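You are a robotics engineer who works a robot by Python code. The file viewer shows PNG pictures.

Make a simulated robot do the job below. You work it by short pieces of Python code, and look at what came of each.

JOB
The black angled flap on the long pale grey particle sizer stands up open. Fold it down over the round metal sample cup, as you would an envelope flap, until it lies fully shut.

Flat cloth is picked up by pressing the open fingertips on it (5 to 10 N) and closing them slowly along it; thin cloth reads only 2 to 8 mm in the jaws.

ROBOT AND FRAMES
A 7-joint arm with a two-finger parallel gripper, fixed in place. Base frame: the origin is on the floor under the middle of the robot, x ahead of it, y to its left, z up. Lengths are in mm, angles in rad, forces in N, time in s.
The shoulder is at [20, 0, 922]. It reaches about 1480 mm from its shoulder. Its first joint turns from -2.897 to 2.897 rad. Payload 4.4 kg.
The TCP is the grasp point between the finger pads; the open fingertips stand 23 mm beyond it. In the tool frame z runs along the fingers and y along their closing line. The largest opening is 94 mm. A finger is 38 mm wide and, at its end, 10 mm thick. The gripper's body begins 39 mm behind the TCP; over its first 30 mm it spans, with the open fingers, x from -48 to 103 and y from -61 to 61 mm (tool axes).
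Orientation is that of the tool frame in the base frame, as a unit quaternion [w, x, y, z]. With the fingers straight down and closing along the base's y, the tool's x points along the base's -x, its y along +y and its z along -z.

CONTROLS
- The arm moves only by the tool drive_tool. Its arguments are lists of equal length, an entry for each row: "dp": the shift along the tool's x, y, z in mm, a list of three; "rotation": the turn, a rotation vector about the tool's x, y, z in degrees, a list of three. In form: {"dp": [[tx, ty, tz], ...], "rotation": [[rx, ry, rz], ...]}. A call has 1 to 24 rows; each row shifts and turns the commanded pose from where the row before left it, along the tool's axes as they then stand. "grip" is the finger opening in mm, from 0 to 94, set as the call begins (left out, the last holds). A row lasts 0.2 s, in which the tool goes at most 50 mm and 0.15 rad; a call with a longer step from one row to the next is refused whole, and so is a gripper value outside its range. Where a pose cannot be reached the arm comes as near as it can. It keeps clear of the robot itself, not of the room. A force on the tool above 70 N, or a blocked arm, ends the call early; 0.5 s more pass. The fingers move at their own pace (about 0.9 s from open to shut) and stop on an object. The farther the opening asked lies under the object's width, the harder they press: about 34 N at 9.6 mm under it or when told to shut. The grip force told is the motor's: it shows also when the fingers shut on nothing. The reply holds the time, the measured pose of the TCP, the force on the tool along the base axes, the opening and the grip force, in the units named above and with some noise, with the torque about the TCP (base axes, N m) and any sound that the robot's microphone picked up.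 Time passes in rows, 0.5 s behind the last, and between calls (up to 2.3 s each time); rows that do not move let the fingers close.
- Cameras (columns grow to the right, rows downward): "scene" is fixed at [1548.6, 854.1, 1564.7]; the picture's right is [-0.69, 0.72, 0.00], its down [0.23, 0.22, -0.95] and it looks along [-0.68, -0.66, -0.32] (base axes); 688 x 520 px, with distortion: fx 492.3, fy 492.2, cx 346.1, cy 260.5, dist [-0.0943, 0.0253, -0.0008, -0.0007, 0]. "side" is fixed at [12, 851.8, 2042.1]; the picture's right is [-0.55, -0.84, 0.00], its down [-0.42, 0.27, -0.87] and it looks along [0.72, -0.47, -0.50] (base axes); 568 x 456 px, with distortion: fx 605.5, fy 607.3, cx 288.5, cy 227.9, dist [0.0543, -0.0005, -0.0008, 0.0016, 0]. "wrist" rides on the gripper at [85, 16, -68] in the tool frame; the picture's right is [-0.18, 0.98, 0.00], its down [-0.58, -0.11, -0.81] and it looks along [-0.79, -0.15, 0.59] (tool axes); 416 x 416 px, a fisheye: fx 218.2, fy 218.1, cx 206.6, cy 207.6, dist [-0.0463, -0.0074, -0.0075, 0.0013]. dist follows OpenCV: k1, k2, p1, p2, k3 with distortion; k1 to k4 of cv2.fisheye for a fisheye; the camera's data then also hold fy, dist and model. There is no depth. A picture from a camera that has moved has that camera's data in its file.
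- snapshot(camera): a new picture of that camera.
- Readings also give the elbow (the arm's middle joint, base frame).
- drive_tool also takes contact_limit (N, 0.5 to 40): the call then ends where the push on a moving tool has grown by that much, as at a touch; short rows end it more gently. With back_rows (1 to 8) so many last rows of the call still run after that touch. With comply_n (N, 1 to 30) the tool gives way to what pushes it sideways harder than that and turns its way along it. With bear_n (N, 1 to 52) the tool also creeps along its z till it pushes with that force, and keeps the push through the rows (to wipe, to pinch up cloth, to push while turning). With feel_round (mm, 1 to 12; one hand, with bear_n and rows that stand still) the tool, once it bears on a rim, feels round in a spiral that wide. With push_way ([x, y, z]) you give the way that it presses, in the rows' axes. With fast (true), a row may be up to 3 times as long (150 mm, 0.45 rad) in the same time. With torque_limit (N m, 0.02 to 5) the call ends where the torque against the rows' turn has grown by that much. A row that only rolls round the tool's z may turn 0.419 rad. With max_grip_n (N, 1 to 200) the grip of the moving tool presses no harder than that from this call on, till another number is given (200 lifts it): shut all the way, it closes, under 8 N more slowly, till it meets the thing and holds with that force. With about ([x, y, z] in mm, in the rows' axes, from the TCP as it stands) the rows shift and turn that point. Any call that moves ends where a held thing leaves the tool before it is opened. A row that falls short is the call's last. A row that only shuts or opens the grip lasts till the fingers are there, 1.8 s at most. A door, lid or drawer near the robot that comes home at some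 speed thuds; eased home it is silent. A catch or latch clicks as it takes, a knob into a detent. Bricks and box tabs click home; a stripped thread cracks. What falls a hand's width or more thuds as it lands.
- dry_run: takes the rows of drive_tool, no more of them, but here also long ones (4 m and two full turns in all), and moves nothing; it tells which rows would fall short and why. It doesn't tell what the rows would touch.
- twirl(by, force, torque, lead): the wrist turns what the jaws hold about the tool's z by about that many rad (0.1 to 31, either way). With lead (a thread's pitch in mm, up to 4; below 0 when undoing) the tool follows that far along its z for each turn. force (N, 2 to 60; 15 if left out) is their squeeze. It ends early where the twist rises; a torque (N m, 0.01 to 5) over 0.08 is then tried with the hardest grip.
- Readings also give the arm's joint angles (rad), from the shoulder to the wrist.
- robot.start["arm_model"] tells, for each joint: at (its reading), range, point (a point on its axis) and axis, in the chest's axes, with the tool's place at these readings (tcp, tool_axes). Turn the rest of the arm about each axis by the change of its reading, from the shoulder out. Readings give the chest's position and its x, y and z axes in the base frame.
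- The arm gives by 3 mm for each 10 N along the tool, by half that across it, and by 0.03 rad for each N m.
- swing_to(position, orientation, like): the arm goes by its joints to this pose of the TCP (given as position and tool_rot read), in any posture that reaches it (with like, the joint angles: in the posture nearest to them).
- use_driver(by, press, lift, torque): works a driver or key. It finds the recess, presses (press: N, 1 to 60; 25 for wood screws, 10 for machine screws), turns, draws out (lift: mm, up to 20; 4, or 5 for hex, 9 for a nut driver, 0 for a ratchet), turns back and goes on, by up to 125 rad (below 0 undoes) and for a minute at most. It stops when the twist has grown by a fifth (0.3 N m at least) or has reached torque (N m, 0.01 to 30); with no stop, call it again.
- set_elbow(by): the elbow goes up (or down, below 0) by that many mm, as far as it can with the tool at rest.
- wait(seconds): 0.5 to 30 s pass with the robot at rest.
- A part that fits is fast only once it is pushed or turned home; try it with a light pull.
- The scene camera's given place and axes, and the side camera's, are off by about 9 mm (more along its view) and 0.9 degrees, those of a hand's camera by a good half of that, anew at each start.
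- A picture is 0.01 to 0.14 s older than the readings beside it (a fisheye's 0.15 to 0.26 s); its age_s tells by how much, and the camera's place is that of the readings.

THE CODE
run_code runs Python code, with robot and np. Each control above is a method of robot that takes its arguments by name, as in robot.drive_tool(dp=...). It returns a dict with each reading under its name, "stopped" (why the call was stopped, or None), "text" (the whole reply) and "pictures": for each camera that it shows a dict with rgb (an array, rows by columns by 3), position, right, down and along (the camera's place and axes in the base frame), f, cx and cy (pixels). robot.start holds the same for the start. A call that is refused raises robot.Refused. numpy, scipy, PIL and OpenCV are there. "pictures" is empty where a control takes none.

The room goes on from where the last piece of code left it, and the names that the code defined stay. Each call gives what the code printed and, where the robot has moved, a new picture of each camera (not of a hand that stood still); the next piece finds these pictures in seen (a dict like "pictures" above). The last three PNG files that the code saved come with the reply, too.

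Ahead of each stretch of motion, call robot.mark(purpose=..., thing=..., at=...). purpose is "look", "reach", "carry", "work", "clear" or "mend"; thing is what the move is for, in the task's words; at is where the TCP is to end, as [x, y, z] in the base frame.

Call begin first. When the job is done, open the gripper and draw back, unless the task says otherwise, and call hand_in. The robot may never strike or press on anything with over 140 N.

Request:
begin()

```text
The code runs in /workdir/runs/start0.
time: 0.0
position: [499.3, 405.5, 1516.5]
tool_rot: [0.0, 0.0, 1.0, 0.0]
force: [-0.5, 0.0, 0.0]
wrist_torque: [-0.02, -0.05, -0.02]
opening: 94.1
gripper_force: 0.1
joint angles: [-0.702, -0.094, 0.07, 1.518, 0.0, 1.646, 0.702]
elbow: [26.2, 8.0, 1598.1]
chest position: [0.2, 0.4, 922.4]
chest axes: [[1.0, 0.0, 0.0], [0.0, 1.0, 0.0], [0.0, 0.0, 1.0]]
at 0 s; pictures: scene, wrist, side
```

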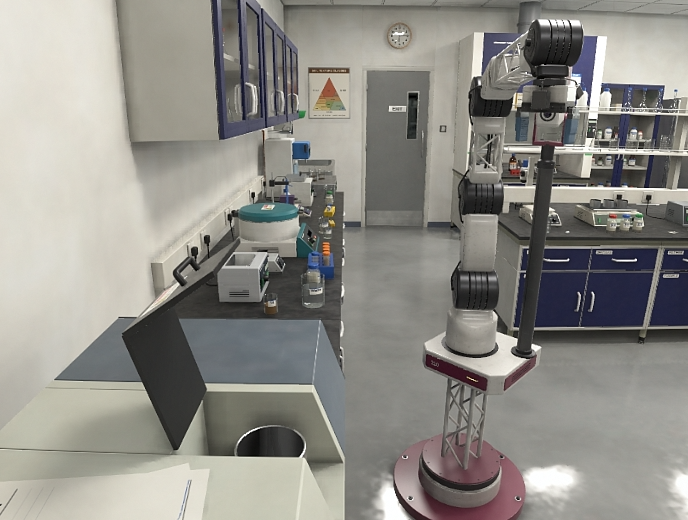

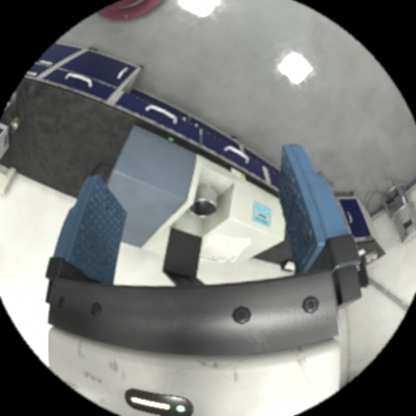

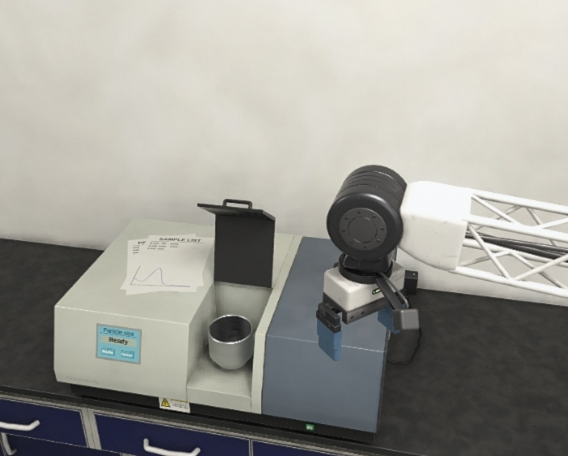

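```python
from PIL import Image
import cv2
S=robot.start
print(S.keys())
for k,v in S['pictures'].items():
    print(k,{a:b for a,b in v.items() if a!='rgb'})
print(S['arm_model'])
def crop(p,box,s,name):
    im=Image.fromarray(p['rgb']).crop(box)
    im=im.resize((im.width*s,im.height*s),Image.BICUBIC)
    im.save(name)
crop(S['pictures']['scene'],(100,220,360,500),4,'a.png')
crop(S['pictures']['side'],(170,185,310,425),5,'b.png')
crop(S['pictures']['wrist'],(130,140,290,300),6,'c.png')
```

```text
dict_keys(['stopped', 'text', 'time', 'position', 'tool_rot', 'force', 'wrist_torque', 'opening', 'gripper_force', 'joint angles', 'elbow', 'chest position', 'chest axes', 'pictures', 'arm_model'])
scene {'position': array([1548.6,  854.1, 1564.7]), 'right': array([-0.694,  0.72 ,  0.   ]), 'down': array([ 0.2273,  0.2191, -0.9488]), 'along': array([-0.6831, -0.6585, -0.3158]), 'f': 492.3, 'cx': 346.1, 'cy': 260.5, 'fy': 492.2, 'dist': array([-0.0943,  0.0253, -0.0008, -0.0007,  0.    ]), 'model': 'radial', 'age_s': 0.078}
wrist {'position': array([ 413.4,  422.1, 1585.8]), 'right': array([1.853e-01, 9.827e-01, 1.000e-04]), 'down': array([ 0.5816, -0.1098,  0.806 ]), 'along': array([ 0.792 , -0.1493, -0.5919]), 'f': 218.2, 'cx': 206.6, 'cy': 207.6, 'fy': 218.1, 'dist': array([-0.0463, -0.0074, -0.0075,  0.0013]), 'model': 'fisheye', 'age_s': 0.205}
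side {'position': array([  12. ,  851.8, 2042.1]), 'right': array([-0.5483, -0.8363,  0.    ]), 'down': array([-0.419 ,  0.2747, -0.8655]), 'along': array([ 0.7238, -0.4745, -0.501 ]), 'f': 605.5, 'cx': 288.5, 'cy': 227.9, 'fy': 607.3, 'dist': array([ 0.0543, -0.0005, -0.0008,  0.0016,  0.    ]), 'model': 'radial', 'age_s': 0.076}
{'at': [-0.70215, -0.09338, 0.07034, 1.51913, 0.0, 1.6455, 0.70215], 'range': [[-2.86234, 2.86234], [-1.46608, 2.05949], [-0.45379, 1.65806], [0.03491, 2.56563], [-2.86234, 2.86234], [-2.00713, 2.00713], [-3.00197, 3.00197]], 'point': [[20.0, 0.0, -221.9], [20.0, 0.0, 0.0], [-4.1, -20.4, 336.5], [27.3, 6.2, 675.6], [176.6, 132.5, 739.3], [499.6, 405.7, 770.9], [499.6, 405.7, 700.9]], 'axis': [[0.0, 0.0, -1.0], [-0.6459, 0.7635, 0.0], [-0.6459, 0.7635, 0.0], [-0.6459, 0.7635, 0.0], [0.7613, 0.6441, 0.0746], [-0.6459, 0.7635, -0.0001], [0.0, -0.0001, -1.0]], 'slides': [False, False, False, False, False, False, False], 'tcp': [499.6, 405.7, 593.9], 'tool_axes': [[-1.0, 0.0, 0.0], [0.0, 1.0, -0.0001], [0.0, -0.0001, -1.0]]}
at 0 s; pictures: a.png, b.png, c.png
```

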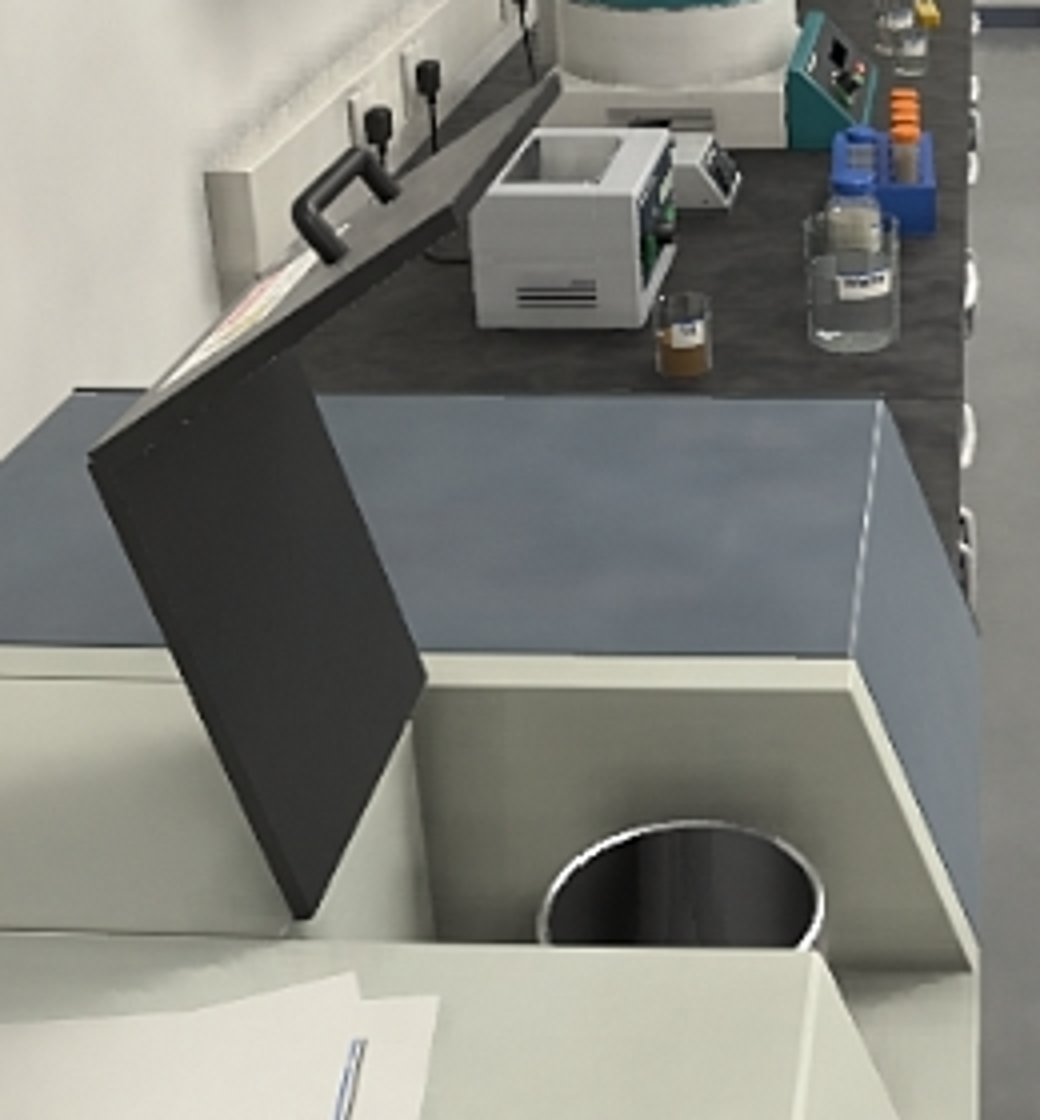

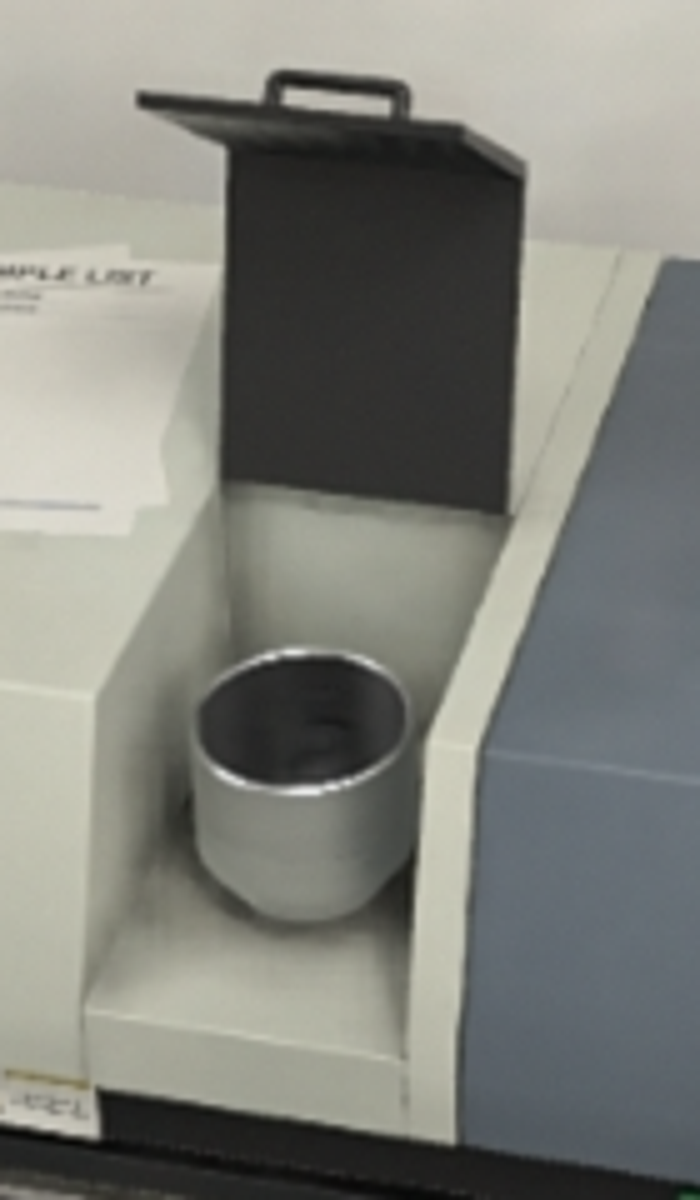

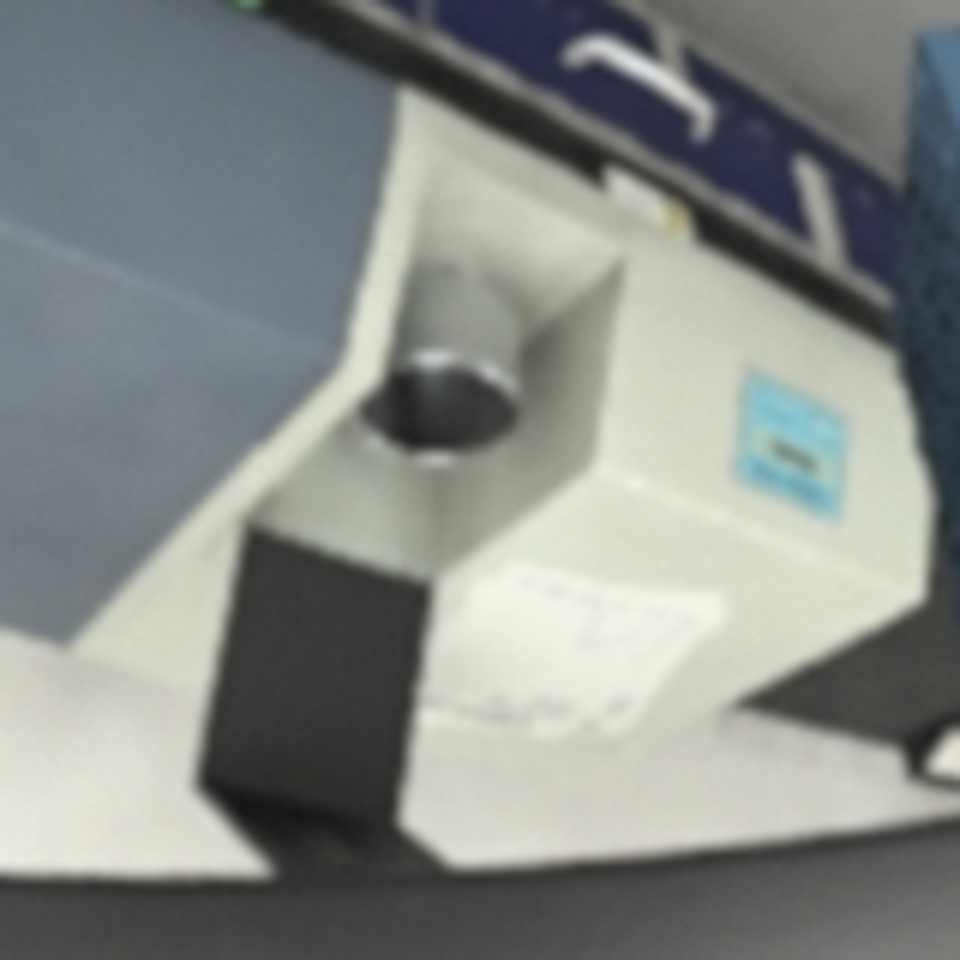

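```python
from scipy.spatial.transform import Rotation as Rot
from scipy.optimize import least_squares
np.set_printoptions(precision=2,suppress=True,linewidth=150)
def camR(p):
    R=np.array([p['right'],p['down'],p['along']],float)
    U,_,V=np.linalg.svd(R);return U@V
def K(p): return np.array([[p['f'],0,p['cx']],[0,p['fy'],p['cy']],[0,0,1.]])
def proj(p,X,d=np.zeros(6)):
    R=Rot.from_rotvec(d[3:]).as_matrix()@camR(p)
    Xc=(np.atleast_2d(X)-(p['position']+d[:3]))@R.T
    if p['model']=='fisheye':
        r=np.hypot(Xc[:,0],Xc[:,1]);th=np.arctan2(r,Xc[:,2]);k=p['dist']
        td=th*(1+k[0]*th**2+k[1]*th**4+k[2]*th**6+k[3]*th**8)
        return np.c_[p['f']*td*Xc[:,0]/r+p['cx'],p['fy']*td*Xc[:,1]/r+p['cy']]
    return cv2.projectPoints(Xc.reshape(-1,1,3),np.zeros(3),np.zeros(3),K(p),np.array(p['dist'],float))[0].reshape(-1,2)
def cp(o,s,pt): return np.array(o)+np.array(pt)/s-0.5
P0=S['pictures']
sc=lambda *a:cp((100,220),4,a); sd=lambda *a:cp((170,185),5,a); wr=lambda *a:cp((130,140),6,a)
obs={
'hingeL':dict(scene=sc(312,918),side=sd(222,480),wrist=wr(432,583)),
'hingeR':dict(scene=sc(428,680),side=sd(508,514),wrist=wr(248,520)),
'bendL':dict(scene=sc(110,468),side=sd(228,148),wrist=wr(400,825)),
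'bendR':dict(side=sd(521,180),wrist=wr(197,785)),
'tipL':dict(scene=sc(452,208),side=sd(137,93)),
'tipR':dict(scene=sc(556,68),side=sd(462,124)),
'hL':dict(scene=sc(302,208),side=sd(275,78)),
'hR':dict(scene=sc(362,156),side=sd(401,89)),
'topL':dict(scene=sc(815,952),side=sd(97,695),wrist=wr(600,468)),
'topR':dict(scene=sc(850,688),side=sd(428,742)),
'topB':dict(scene=sc(853,660),side=sd(485,748),wrist=wr(340,362)),
'lowR':dict(scene=sc(975,968),side=sd(408,1060)),
'lowL':dict(side=sd(88,1010),wrist=wr(625,250)),
}
for n,o in obs.items():
    f=lambda X:np.concatenate([proj(P0[c],X)[0]-u for c,u in o.items()])
    r=least_squares(f,[1000,300,1200]);print(n,r.x,r.fun)
names=list(obs);cams=['scene','side','wrist']
def f(x):
    D=x[:18].reshape(3,6);X=x[18:].reshape(-1,3);out=[]
    for i,n in enumerate(names):
        for c,u in obs[n].items(): out.append((proj(P0[c],X[i],D[cams.index(c)])[0]-u)/0.7)
    for i,s in enumerate([1,1,.55]):
        out.append(D[i,:3]/(6*s));out.append(D[i,3:]/(0.010*s))
    return np.concatenate(out)
r=least_squares(f,np.r_[np.zeros(18),np.tile([1000,300,1200],len(names))],x_scale='jac')
print(r.cost,r.x[:18].reshape(3,6)*[1,1,1,57.3,57.3,57.3])
PT=dict(zip(names,r.x[18:].reshape(-1,3)))
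for n in names:print(n,PT[n])
```

```text
hingeL [1295.54  255.73 1067.3 ] [-0.8  -0.69  1.48 -1.81  5.08 -5.17]
hingeR [1177.3   141.26 1067.47] [-1.42 -1.57  1.19 -1.13  5.27 -5.56]
bendL [1328.01  221.85 1256.04] [-0.31 -0.48  1.72 -2.5   4.36 -5.42]
bendR [1187.29  118.23 1273.88] [ 2.99 -3.74  5.65 -5.03]
tipL [1239.03  315.81 1350.6 ] [ 0.26  0.4   0.24 -0.87]
tipR [1120.63  201.22 1351.66] [ 0.15  0.25  0.1  -0.43]
hL [1250.87  233.72 1332.56] [ 0.47  0.77  0.38 -1.6 ]
hR [1202.68  188.37 1330.9 ] [ 0.12  0.21  0.09 -0.39]
topL [1168.66  396.59 1060.89] [-1.42 -1.02  0.09 -1.26  4.39 -5.39]
topR [1040.38  277.8  1059.86] [-0.23 -0.26 -0.24  0.4 ]
topB [1022.35  252.89 1059.86] [-2.83 -2.36  0.68 -0.43  6.22 -5.81]
lowR [1000.96  317.99  900.17] [-0.27 -0.25 -0.3   0.37]
lowL [1196.24  411.15  832.68] [-0.6  -2.01  0.01 -3.91]
12.02601120692745 [[-0.85 -8.04  4.63 -0.99  0.66 -0.06]
 [-4.25  0.61  5.22 -0.76 -0.44 -0.01]
 [ 1.54  2.25 -2.98 -0.29 -0.35 -0.01]]
hingeL [1297.2   241.42 1084.88]
hingeR [1179.67  126.46 1085.6 ]
bendL [1331.33  208.76 1272.21]
bendR [1198.77  102.18 1281.14]
tipL [1241.81  300.13 1366.85]
tipR [1123.88  183.85 1369.92]
hL [1253.96  216.91 1349.62]
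hR [1205.93  170.83 1348.8 ]
topL [1169.43  381.61 1078.01]
topR [1042.92  259.46 1079.58]
topB [1023.55  238.58 1077.56]
lowR [1003.04  298.61  921.68]
lowL [1126.07  418.62  919.  ]
at 0 s; pictures: none, as the robot has not moved
```

```python
AM=S['arm_model'];q0=np.array(AM['at']);QR=np.array(AM['range']);JP=np.array(AM['point']);JA=np.array(AM['axis']);CH=np.array([0,0,922.4])
def fk(q):
    R=np.eye(3);t=np.zeros(3);pts=[]
    for i in range(7):
        pts.append(R@JP[i]+t+CH)
        Ri=Rot.from_rotvec(JA[i]/np.linalg.norm(JA[i])*(q[i]-q0[i])).as_matrix()
        t=R@(JP[i]-Ri@JP[i])+t;R=R@Ri
    return R@np.array(AM['tcp'])+t+CH,R@np.array(AM['tool_axes']).T,np.array(pts)
from scipy.optimize import minimize
r=minimize(lambda x:-np.linalg.norm(fk([0,0,x[0],x[1],0,0,0])[2][5]-[20,0,922.4]),[0,.3],bounds=QR[2:4]);print('max wrist',r.fun,r.x)
def ik(p,R,qs):
    def f(q):
        a,b,_=fk(q);return np.r_[a-p,300*Rot.from_matrix(b@R.T).as_rotvec(),0.5*(q-qs)]
    r=least_squares(f,np.clip(qs,QR[:,0]+1e-3,QR[:,1]-1e-3),bounds=(QR[:,0],QR[:,1]));return r.x,np.linalg.norm(r.fun[:6])
Z=np.array([0,0,1.]);U=np.array([.715,.699,0]);U/=np.linalg.norm(U);N=np.cross(Z,U)
H=(PT['hingeL']+PT['hingeR'])/2;HB=(PT['hL']+PT['hR'])/2
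def toolR(nang,tilt,U=U):
    N=np.cross(Z,U);nr=np.cos(np.radians(nang))*N+np.sin(np.radians(nang))*Z;t=np.radians(tilt)
    z=np.sin(t)*U-np.cos(t)*nr;x=np.cos(t)*U+np.sin(t)*nr
    return np.c_[x,np.cross(z,x),z]
for na in (125,115,105):
  for tl in (30,40,45,50,55):
    R=toolR(na,tl);print(na,tl,[round(np.linalg.norm(HB-L*R[:,2]-[20,0,922.4])) for L in (195,250,300)])
def avg(cam,n=6):
    ps=[robot.snapshot(camera=cam)['pictures'][cam] for i in range(n)]
    p=dict(ps[-1]);p['rgb']=np.mean([a['rgb'].astype(float) for a in ps],0).round().astype(np.uint8)
    for k in('position','right','down','along'):p[k]=np.mean([a[k] for a in ps],0)
    return p
A0={c:avg(c) for c in cams}
def crop(p,box,s,name,g=1.0):
    a=(255*(p['rgb']/255.)**g).astype(np.uint8)
    im=Image.fromarray(a).crop(box)
    im=im.resize((im.width*s,im.height*s),Image.BICUBIC);im.save(name)
crop(A0['scene'],(115,230,255,350),8,'a.png',.6)
crop(A0['side'],(190,190,290,300),10,'b.png',.6)
```

```text
max wrist -1305.4651439006159 [-0.14  0.22]
125 30 [1335, 1350, 1366]
125 40 [1303, 1309, 1317]
125 45 [1286, 1288, 1292]
125 50 [1270, 1267, 1267]
125 55 [1253, 1246, 1242]
115 30 [1326, 1339, 1353]
115 40 [1295, 1299, 1305]
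115 45 [1279, 1279, 1281]
115 50 [1263, 1258, 1256]
115 55 [1247, 1238, 1232]
105 30 [1314, 1324, 1335]
105 40 [1284, 1286, 1289]
105 45 [1269, 1266, 1266]
105 50 [1254, 1247, 1242]
105 55 [1239, 1228, 1219]
at 0 s; pictures: a.png, b.png
```

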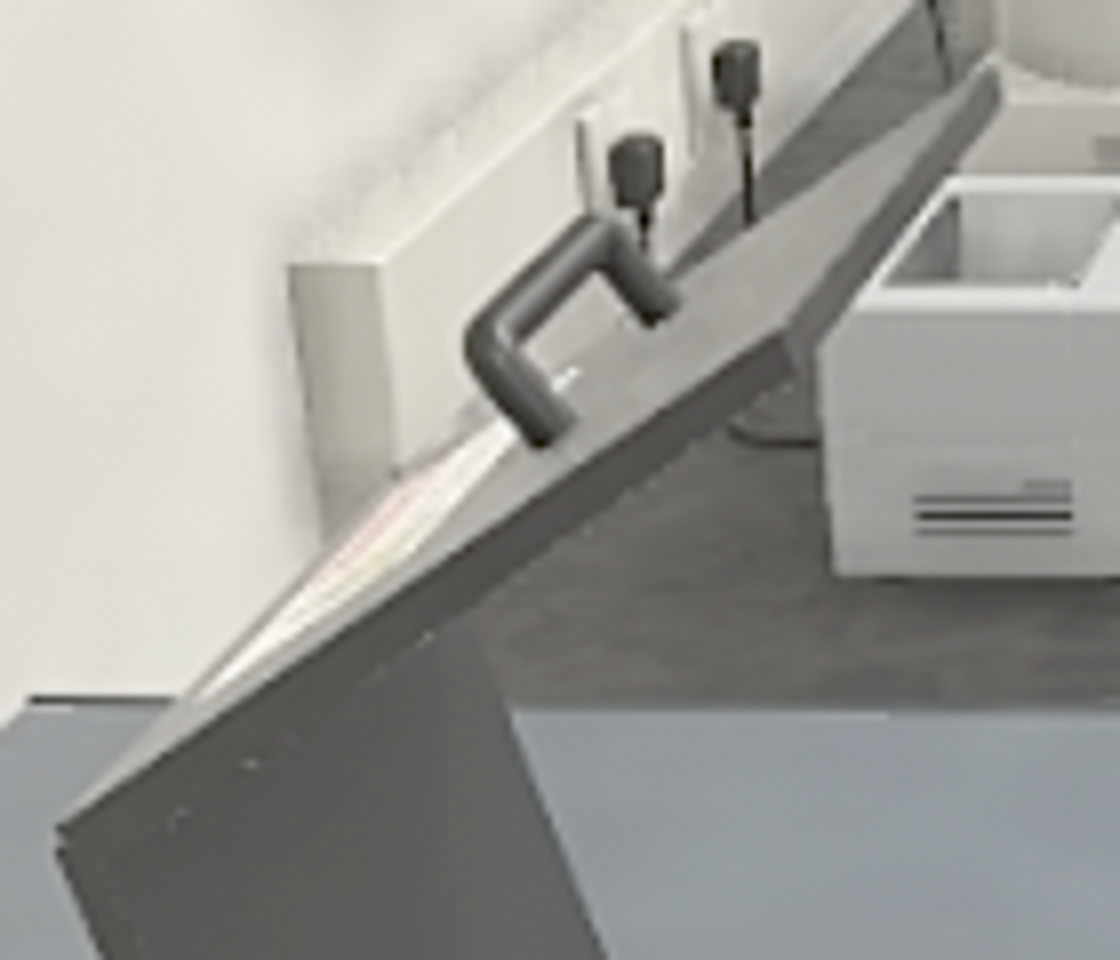

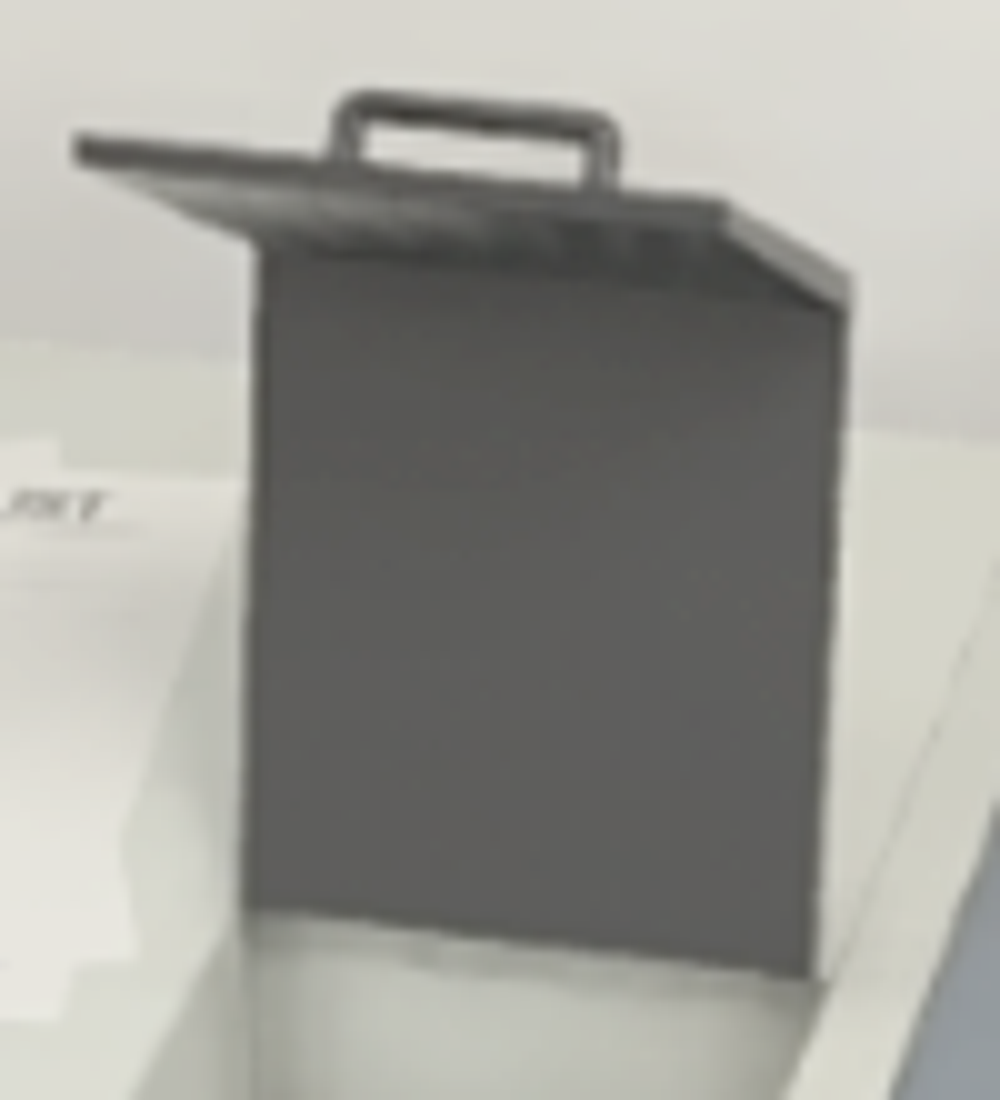

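```python
crop(A0['scene'],(150,370,360,480),6,'a.png',.7)
crop(A0['side'],(175,275,285,420),8,'b.png',1)
crop(A0['wrist'],(150,150,260,295),8,'c.png',1)
```

```text
at 0 s; pictures: a.png, b.png, c.png
```

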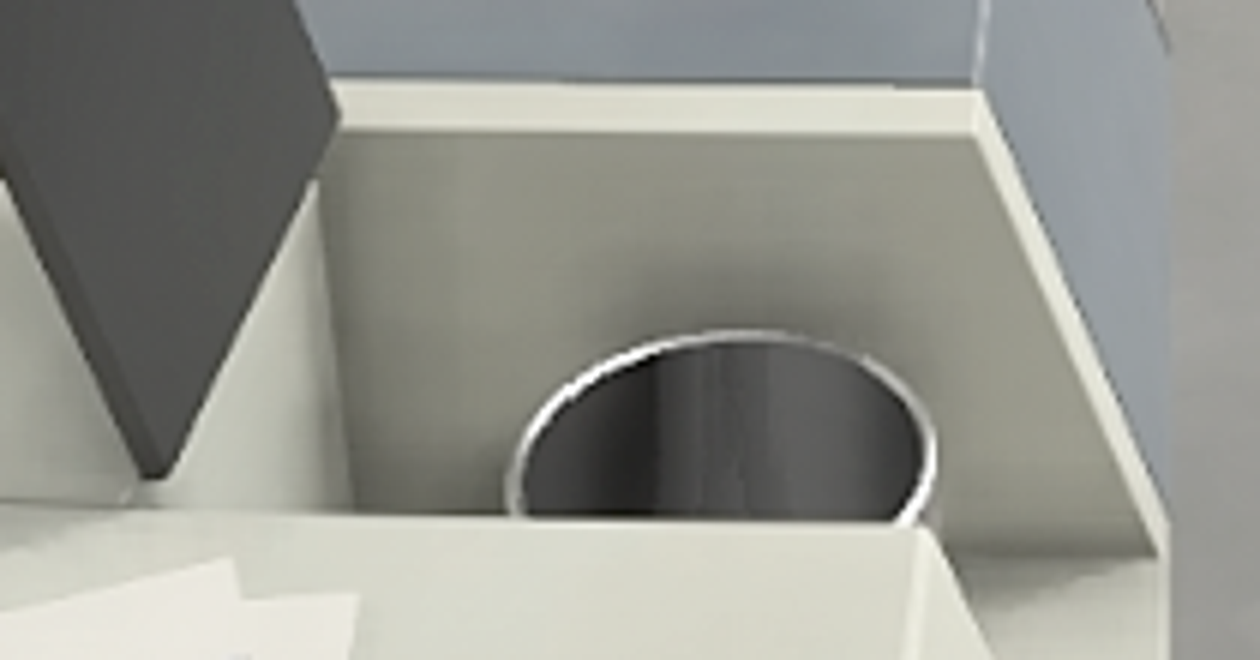

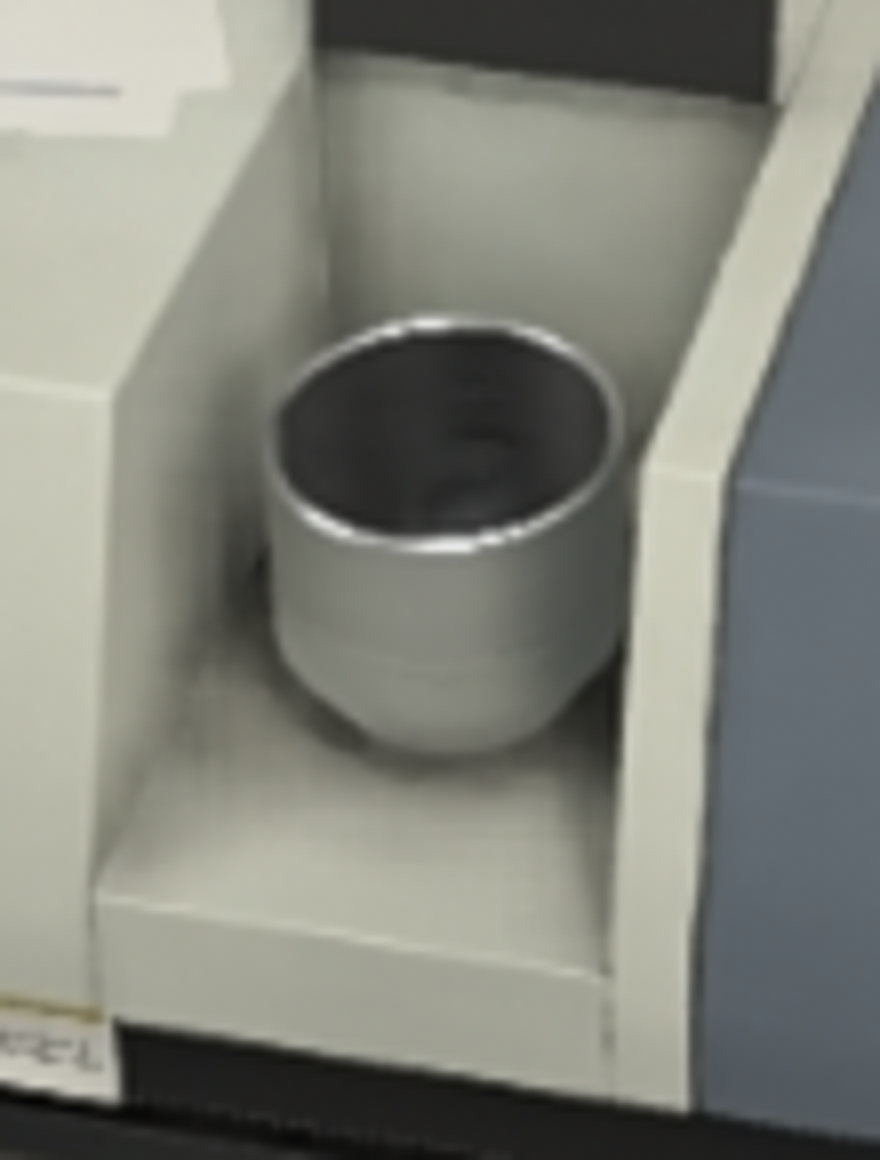

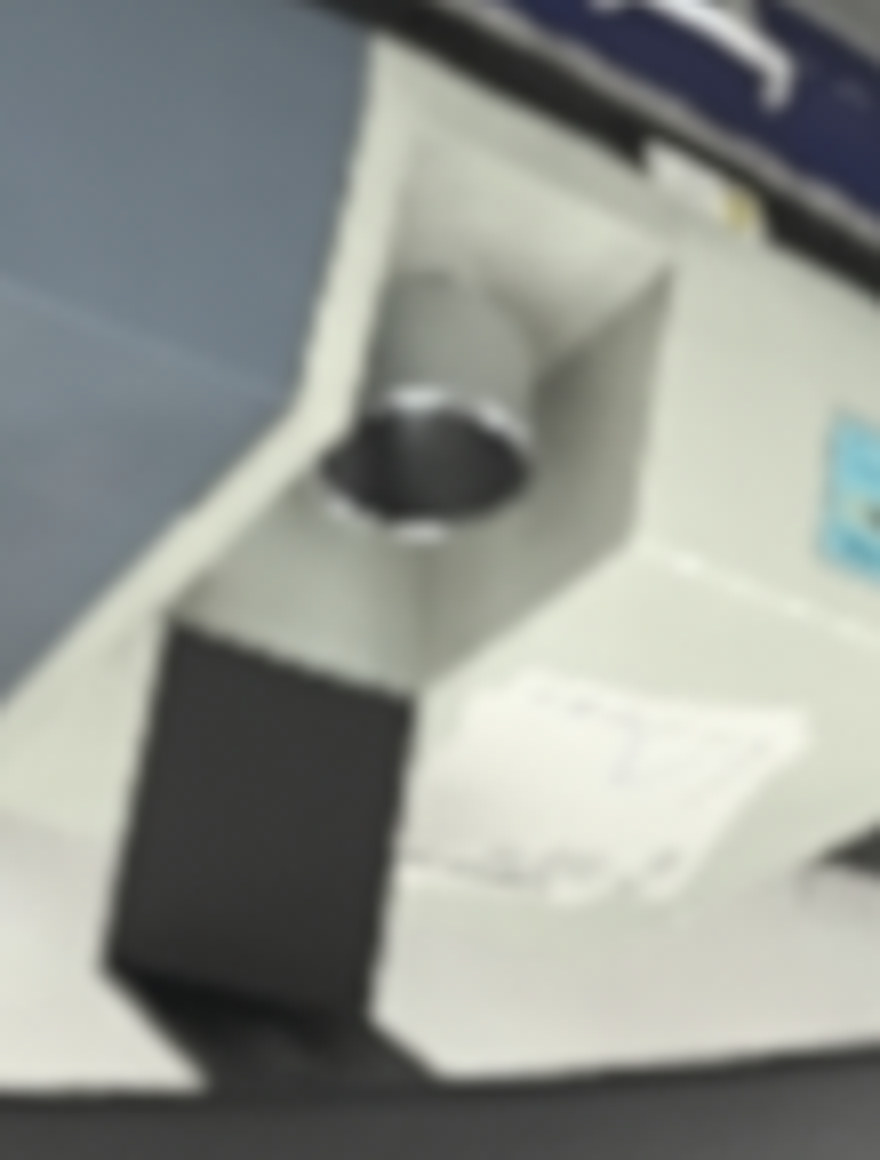

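```python
s1=lambda *a:cp((115,230),8,a); d1=lambda *a:cp((190,190),10,a)
s2=lambda *a:cp((150,370),6,a); d2=lambda *a:cp((175,275),8,a); w2=lambda *a:cp((150,150),8,a)
PICS={'scene':(A0['scene'],0),'side':(A0['side'],1),'w0':(A0['wrist'],2)}
# feature: (width key, n, z)
FE={'hin':('w',0,8),'hout':('w',-8,6),'bout':('w',-55,195),'bin':('w',-45,192),'tout':('w',80,292),'tin':('w',84,285),'bar':('h',12,272),'foot':('h',26,252),'top':('W',190,0),'low':('W',246,-158),'topB':('B',190,0),'back':('W',-8,0)}
OB=[('hin',1,'scene',s2(165,479)),('hout',1,'scene',s2(140,481)),('hin',-1,'scene',s2(343,116)),
('hin',1,'side',d1(243,908)),('hin',-1,'side',d1(812,980)),('hin',1,'w0',w2(414,698)),('hin',-1,'w0',w2(170,617)),
('bout',1,'scene',s1(52,832)),('bout',-1,'side',d1(853,272)),('bin',1,'side',d1(256,245)),('bin',1,'w0',w2(368,1018)),('bout',-1,'w0',w2(100,968)),
('tout',1,'scene',s1(782,330)),('tin',1,'scene',s1(800,374)),('tout',-1,'scene',s1(990,60)),('tin',-1,'scene',s1(1003,95)),
('tout',1,'side',d1(74,133)),('tin',1,'side',d1(74,162)),('tout',-1,'side',d1(724,200)),('tin',-1,'side',d1(720,230)),
('bar',1,'scene',s1(484,345)),('bar',-1,'scene',s1(600,230)),('foot',1,'scene',s1(554,430)),('foot',-1,'scene',s1(662,308)),
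('bar',1,'side',d1(349,103)),('bar',-1,'side',d1(605,125)),
('top',1,'scene',s2(926,526)),('top',-1,'scene',s2(973,135)),('top',1,'side',d2(113,393)),('top',-1,'side',d2(645,465)),('top',1,'w0',w2(636,543)),
('low',-1,'scene',s2(1160,556)),('low',1,'side',d2(96,893)),('low',-1,'side',d2(612,977)),('low',1,'w0',w2(675,255)),
('topB',-1,'scene',s2(979,89)),('topB',-1,'side',d2(727,478)),('topB',-1,'w0',w2(295,405)),
('back',1,'scene',s2(125,506)),('back',-1,'side',d2(783,104))]
fn=list(FE);wk=['w','h','W','B']
def unpack(x):
    D=x[:18].reshape(3,6);O=x[18:21];psi=x[21];Wd=dict(zip(wk,x[22:26]));F=dict(zip(fn,x[26:26+2*len(fn)].reshape(-1,2)))
    U=np.array([np.cos(psi),np.sin(psi),0]);return D,O,U,np.cross(Z,U),Wd,F
EXTRA=[]
def res(x):
    D,O,U,N,Wd,F=unpack(x);out=[]
    for n,s,c,uv in OB:
        X=O+s*Wd[FE[n][0]]*U+F[n][0]*N+F[n][1]*Z
        out.append((proj(PICS[c][0],X,D[PICS[c][1]])[0]-uv)/.5)
    for i,s in enumerate([1,1,.55]):
        out.append(D[i,:3]/(6*s));out.append(D[i,3:]/(0.010*s))
    out.append([F['hin'][0]*10,F['top'][1]*10,F['topB'][1]*3,F['back'][1]*3,(F['top'][0]-F['topB'][0])*3])
    return np.concatenate(out)
x0=np.r_[np.zeros(18),1238,184,1078,np.radians(44.3),83,33,88,116,np.array([FE[n][1:] for n in fn]).ravel()]
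r=least_squares(res,x0,x_scale='jac',loss='soft_l1');X1=r.x
D,O,U,N,Wd,F=unpack(r.x);print(r.cost,D*[1,1,1,57.3,57.3,57.3],O,np.degrees(r.x[21]),Wd);print(F)
print(np.sqrt(np.diag(np.linalg.inv(r.jac.T@r.jac)))[18:22]*[1,1,1,57.3])
print(np.abs(r.fun[:2*len(OB)]).max())
# wall and cabinet
def ray(p,uv,d):
    xy=cv2.undistortPoints(np.array(uv,float).reshape(1,1,2),K(p),np.array(p['dist'])).ravel()
    R=Rot.from_rotvec(d[3:]).as_matrix()@camR(p);return p['position']+d[:3],R.T@np.r_[xy,1]
B=np.array([U,N,Z])
def hit(c,uv,ax,val):
    o,v=ray(PICS[c][0],uv,D[PICS[c][1]]);o=B@(o-O);v=B@v;return o+v*(val-o[ax])/v[ax]
print('blue back corner',hit('scene',(119,317),2,0),'blue front',hit('scene',(320,320),2,0))
for zb in(-230,-250):print('wall',hit('side',(500,299),2,zb),hit('side',(50,244),2,zb))
for nw in (-320,-400):print('cab',hit('scene',(131,141),1,nw))
print('shoulder',B@(np.array([20,0,922])-O))
```

```text
14.387292313577788 [[ -0.39 -10.65   6.68  -0.46   0.68   0.39]
 [ -3.17  -0.33   4.54  -0.6   -0.36  -0.06]
 [  1.01   1.95  -3.64  -0.45  -0.56  -0.14]] [1241.78  185.88 1073.  ] 44.639548020235004 {'w': np.float64(82.52746349952753), 'h': np.float64(33.72471777411305), 'W': np.float64(86.89581702142408), 'B': np.float64(113.53146414862555)}
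{'hin': array([0.  , 6.39]), 'hout': array([-6.87,  5.27]), 'bout': array([-55.96, 198.45]), 'bin': array([-48.87, 192.32]), 'tout': array([ 78.99, 290.27]), 'tin': array([ 81.23, 282.92]), 'bar': array([ 11.57, 270.22]), 'foot': array([ 22.43, 254.28]), 'top': array([190.57,  -0.  ]), 'low': array([ 247.22, -158.84]), 'topB': array([190.57,  -0.06]), 'back': array([-9.82,  0.08])}
[6.42 9.61 8.55 0.4 ]
1.5056994982393803
blue back corner [-402.33 -304.66    0.  ] blue front [-395.37  189.98    0.  ]
wall [-764.06 -422.56 -230.  ] [ 889.95 -433.74 -230.  ]
wall [-769.95 -451.84 -250.  ] [ 911.54 -463.21 -250.  ]
cab [-633.6  -320.    404.45]
cab [-817.15 -400.    391.33]
shoulder [-999.96  726.22 -151.  ]
at 0 s; pictures: none, as the robot has not moved
```

```python
crop(A0['side'],(300,240,440,380),7,'a.png',.8)
crop(A0['wrist'],(30,120,390,330),3,'b.png',.8)
crop(A0['scene'],(490,10,610,160),7,'c.png',.8)
```

```text
at 0 s; pictures: a.png, b.png, c.png
```

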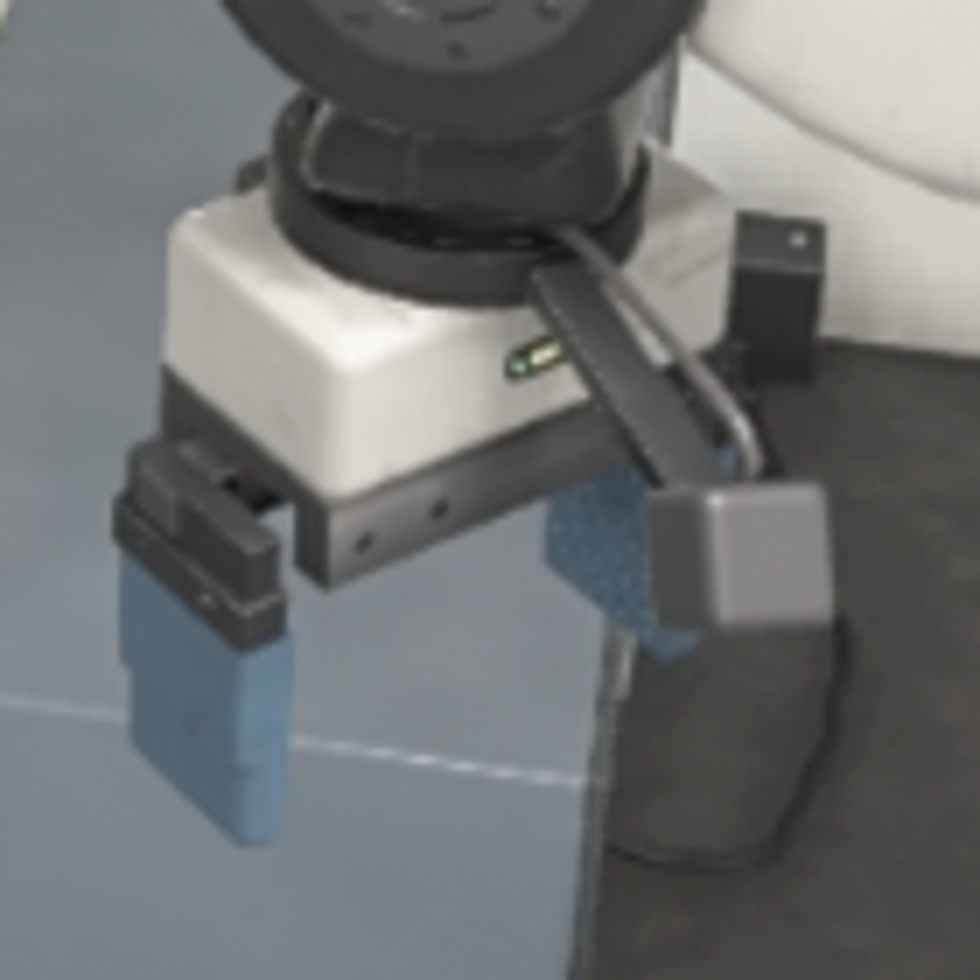

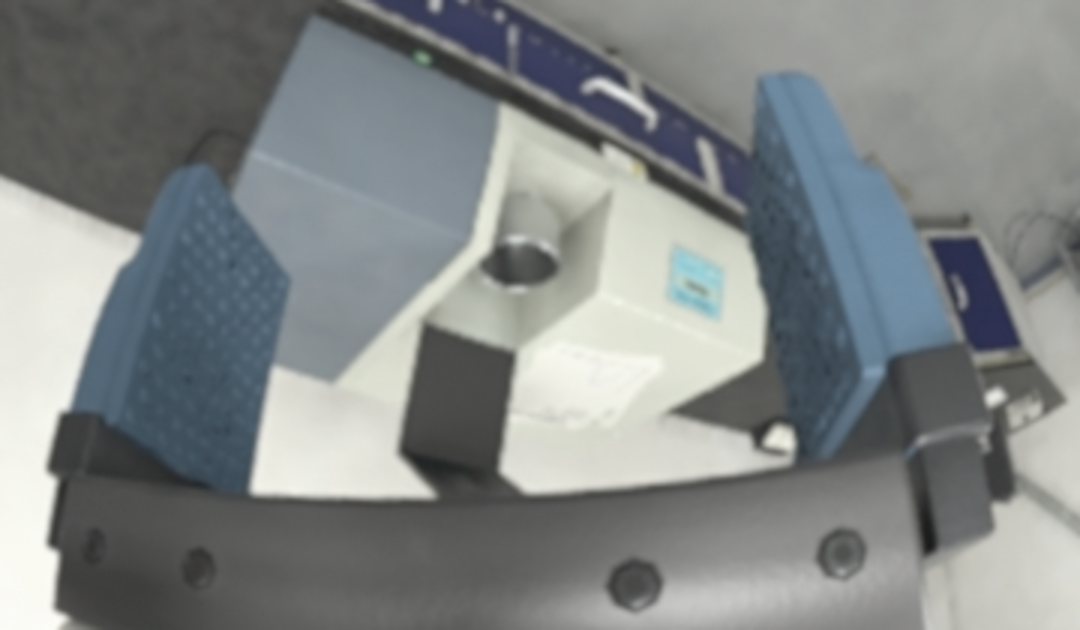

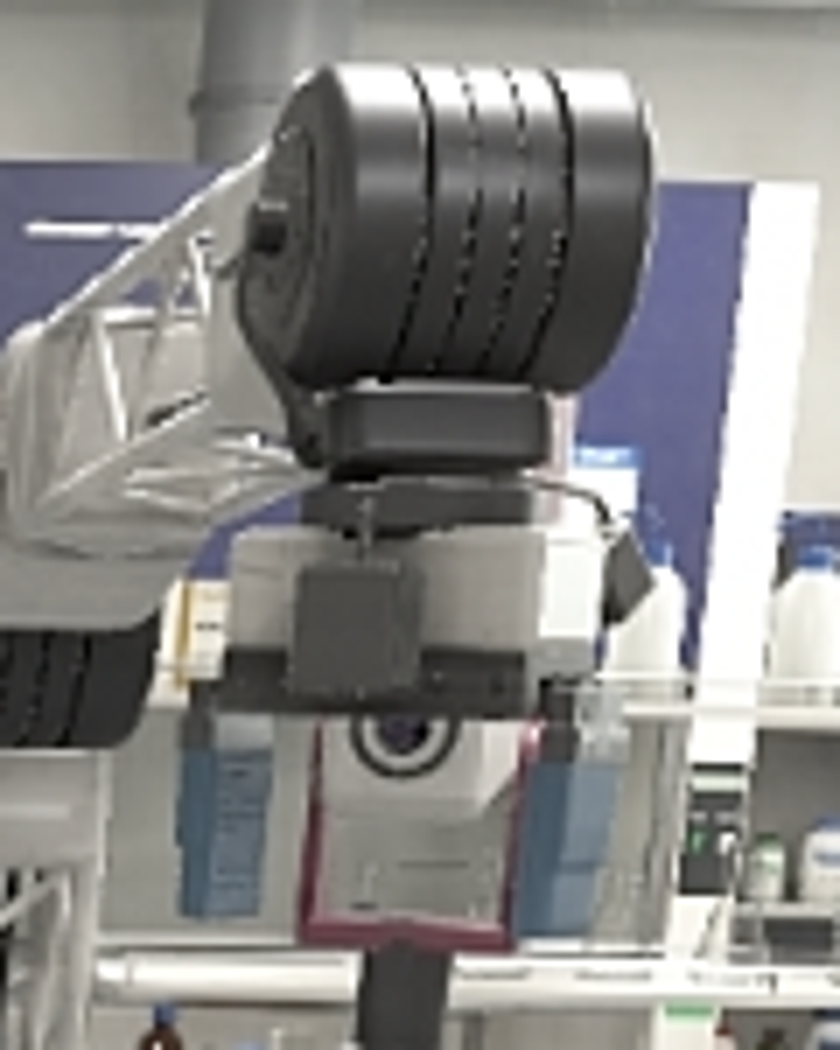

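```python
def proj(p,X,d=np.zeros(6)):
    Xc=((np.atleast_2d(X)-p['position'])@camR(p).T-d[:3])@Rot.from_rotvec(d[3:]).as_matrix().T
    if p['model']=='fisheye':
        r=np.hypot(Xc[:,0],Xc[:,1]);th=np.arctan2(r,Xc[:,2]);k=p['dist']
        td=th*(1+k[0]*th**2+k[1]*th**4+k[2]*th**6+k[3]*th**8)
        return np.c_[p['f']*td*Xc[:,0]/r+p['cx'],p['fy']*td*Xc[:,1]/r+p['cy']]
    return cv2.projectPoints(Xc.reshape(-1,1,3),np.zeros(3),np.zeros(3),K(p),np.array(p['dist'],float))[0].reshape(-1,2)
def pose(r):
    q=r['tool_rot'];return np.array(r['position'],float),Rot.from_quat([q[1],q[2],q[3],q[0]]).as_matrix()
p0,R0=pose(S);print(p0,S['tool_rot'])
d3=lambda *a:cp((300,240),7,a); s3=lambda *a:cp((490,10),7,a); w3=lambda *a:cp((30,120),3,a)
T0=lambda *a:p0+R0@np.array(a,float)
EXTRA=[(T0(-19,57,23),'side',d3(132,742),1),(T0(19,57,23),'side',d3(240,848),1),(T0(-19,-47,23),'side',d3(545,562),1),(T0(19,-47,23),'side',d3(665,662),1),
(T0(-19,-57,23),'scene',s3(181,917),1),(T0(19,-47,23),'scene',s3(258,917),1),(T0(-19,47,23),'scene',s3(520,935),1),(T0(19,57,23),'scene',s3(595,933),1),
(T0(19,-47,23),'w0',w3(208,162),2),(T0(-19,-47,23),'w0',w3(291,278),2),(T0(19,47,23),'w0',w3(757,75),2),(T0(-19,47,23),'w0',w3(748,230),3)]
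for X,c,uv,s in EXTRA:print(c,proj(PICS[c][0],X)[0]-uv)
def res2(x):
    D=x[:18].reshape(3,6)
    return np.concatenate([res(x)]+[(proj(PICS[c][0],X,D[PICS[c][1]])[0]-uv)/s for X,c,uv,s in EXTRA])
def fit():
    global X1,D,O,U,N,Wd,F,B
    r=least_squares(res2,X1,x_scale='jac',loss='soft_l1');X1=r.x
    D,O,U,N,Wd,F=unpack(r.x);B=np.array([U,N,Z]);print(r.cost,D*[1,1,1,57.3,57.3,57.3],O,np.degrees(r.x[21]),Wd);print(F)
    print('sd',np.sqrt(np.diag(np.linalg.inv(r.jac.T@r.jac)))[18:22]*[1,1,1,57.3]);return r
r=fit()
W_=lambda u,n,z:O+u*U+n*N+z*Z
pd=F['tout']-F['bout'];NA=np.degrees(np.arctan2(pd[1],pd[0]))+90;nr2=np.array([np.cos(np.radians(NA)),np.sin(np.radians(NA))])
print('normal',NA,'standoff',(F['bar']-F['tout'])@nr2,'closed normal',np.degrees(np.arctan2(*(F['low']-F['top'])[::-1]))+90)
HG=W_(0,-4,6)
def rotH(a): return Rot.from_rotvec(-U*np.radians(a)).as_matrix()
Rg=toolR(NA,47,U);nr=nr2[0]*N+nr2[1]*Z
pg=W_(0,*F['bar'])-14*nr-Rg@[-19,0,23];print(pg)
for seed in ([0,1.0,0,.4,1.2,1.6,-2.5],[0,1.0,0,.4,1.2,1.6,2.5],[0,1.0,0,.4,-1.9,-1.6,0]):
    q=np.array(seed,float)
    for a in range(0,106,15):
        q,e=ik(HG+rotH(a)@(pg-HG),rotH(a)@Rg,q);print(a,q,round(e,1))
    print()
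```

```text
[ 499.3  405.5 1516.5] [0.0, 0.0, 1.0, 0.0]
side [ 5.42 -2.9 ]
side [ 7.1  -1.85]
side [ 4.79 -3.45]
side [ 5.73 -3.34]
scene [-8.8  -6.93]
scene [-7.89 -7.35]
scene [-10.86  -6.38]
scene [-9.98 -6.56]
w0 [ 21.88 -14.72]
w0 [ 18.27 -13.75]
w0 [  5.37 -10.9 ]
w0 [  4.26 -14.49]
22.335170453473943 [[-2.93 -3.19  6.24 -0.52  0.66  0.5 ]
 [ 4.91  3.84 -4.76 -0.6  -0.17 -0.04]
 [ 6.97 -9.07 11.05 -0.37 -0.5  -0.12]] [1238.74  190.93 1068.59] 44.7159856893663 {'w': np.float64(82.5175850984217), 'h': np.float64(33.766518182487395), 'W': np.float64(86.88074624004634), 'B': np.float64(113.43652204448634)}
{'hin': array([-0.  ,  6.21]), 'hout': array([-6.92,  5.04]), 'bout': array([-56.4 , 197.64]), 'bin': array([-49.38, 191.36]), 'tout': array([ 78.11, 289.61]), 'tin': array([ 80.37, 282.26]), 'bar': array([ 10.85, 269.51]), 'foot': array([ 21.74, 253.61]), 'top': array([190.25,  -0.  ]), 'low': array([ 247.09, -158.44]), 'topB': array([190.26,  -0.05]), 'back': array([-9.81,  0.06])}
sd [5.24 4.1  3.58 0.29]
normal 124.36322978980883 standoff 21.366560659834015 closed normal 19.738012166231115
[1234.54  189.67 1350.96]
0 [-0.06  1.45 -0.45  0.03  0.85  1.6  -3.  ] 99.3
15 [-0.14  1.42 -0.45  0.03  0.61  1.61 -3.  ] 144.4
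30 [-0.23  1.42 -0.45  0.03  0.34  1.59 -3.  ] 197.1
45 [-0.33  1.44 -0.45  0.03  0.03  1.53 -3.  ] 249.3
60 [-0.41  1.51 -0.45  0.03 -0.32  1.42 -3.  ] 294.0
75 [-0.48  1.6  -0.45  0.03 -0.69  1.27 -3.  ] 325.4
90 [-0.5   1.72 -0.45  0.03 -1.05  1.1  -3.  ] 340.3
105 [-0.48  1.82 -0.45  0.03 -1.36  0.94 -3.  ] 339.3

0 [-0.04  0.91  0.02  0.48  0.91  1.39  2.67] 0.0
15 [-0.11  0.66  0.14  0.74  0.77  1.14  2.45] 0.0
30 [-0.18  0.5   0.23  0.93  0.63  0.89  2.32] 0.0
45 [-0.25  0.39  0.31  1.08  0.47  0.61  2.26] 0.0
60 [-0.32  0.32  0.38  1.2   0.18  0.34  2.34] 0.0
75 [-0.37  0.1   0.89  0.93 -0.54  0.23  2.87] 0.0
90 [-0.4  -0.07  1.64  0.2  -0.89  0.33  3.  ] 0.0
105 [-0.39  0.02  1.66  0.14 -1.11  0.3   3.  ] 48.5

0 [-0.04  0.89  0.07  0.43 -2.23 -1.39 -0.47] 0.0
15 [-0.11  0.63  0.22  0.68 -2.38 -1.15 -0.68] 0.0
30 [-0.18  0.46  0.33  0.86 -2.52 -0.9  -0.81] 0.0
45 [-0.25  0.34  0.42  1.   -2.69 -0.63 -0.87] 0.0
60 [-0.31  0.57 -0.14  1.51 -2.86 -0.3  -0.9 ] 5.5
75 [-0.34  0.58 -0.14  1.65 -2.86 -0.   -1.09] 30.5
90 [-0.4   0.62 -0.12  1.7  -2.29  0.34 -1.82] 0.0
105 [-0.4   0.68 -0.07  1.72 -2.53  0.61 -1.76] 0.0
at 0 s; pictures: none, as the robot has not moved
```

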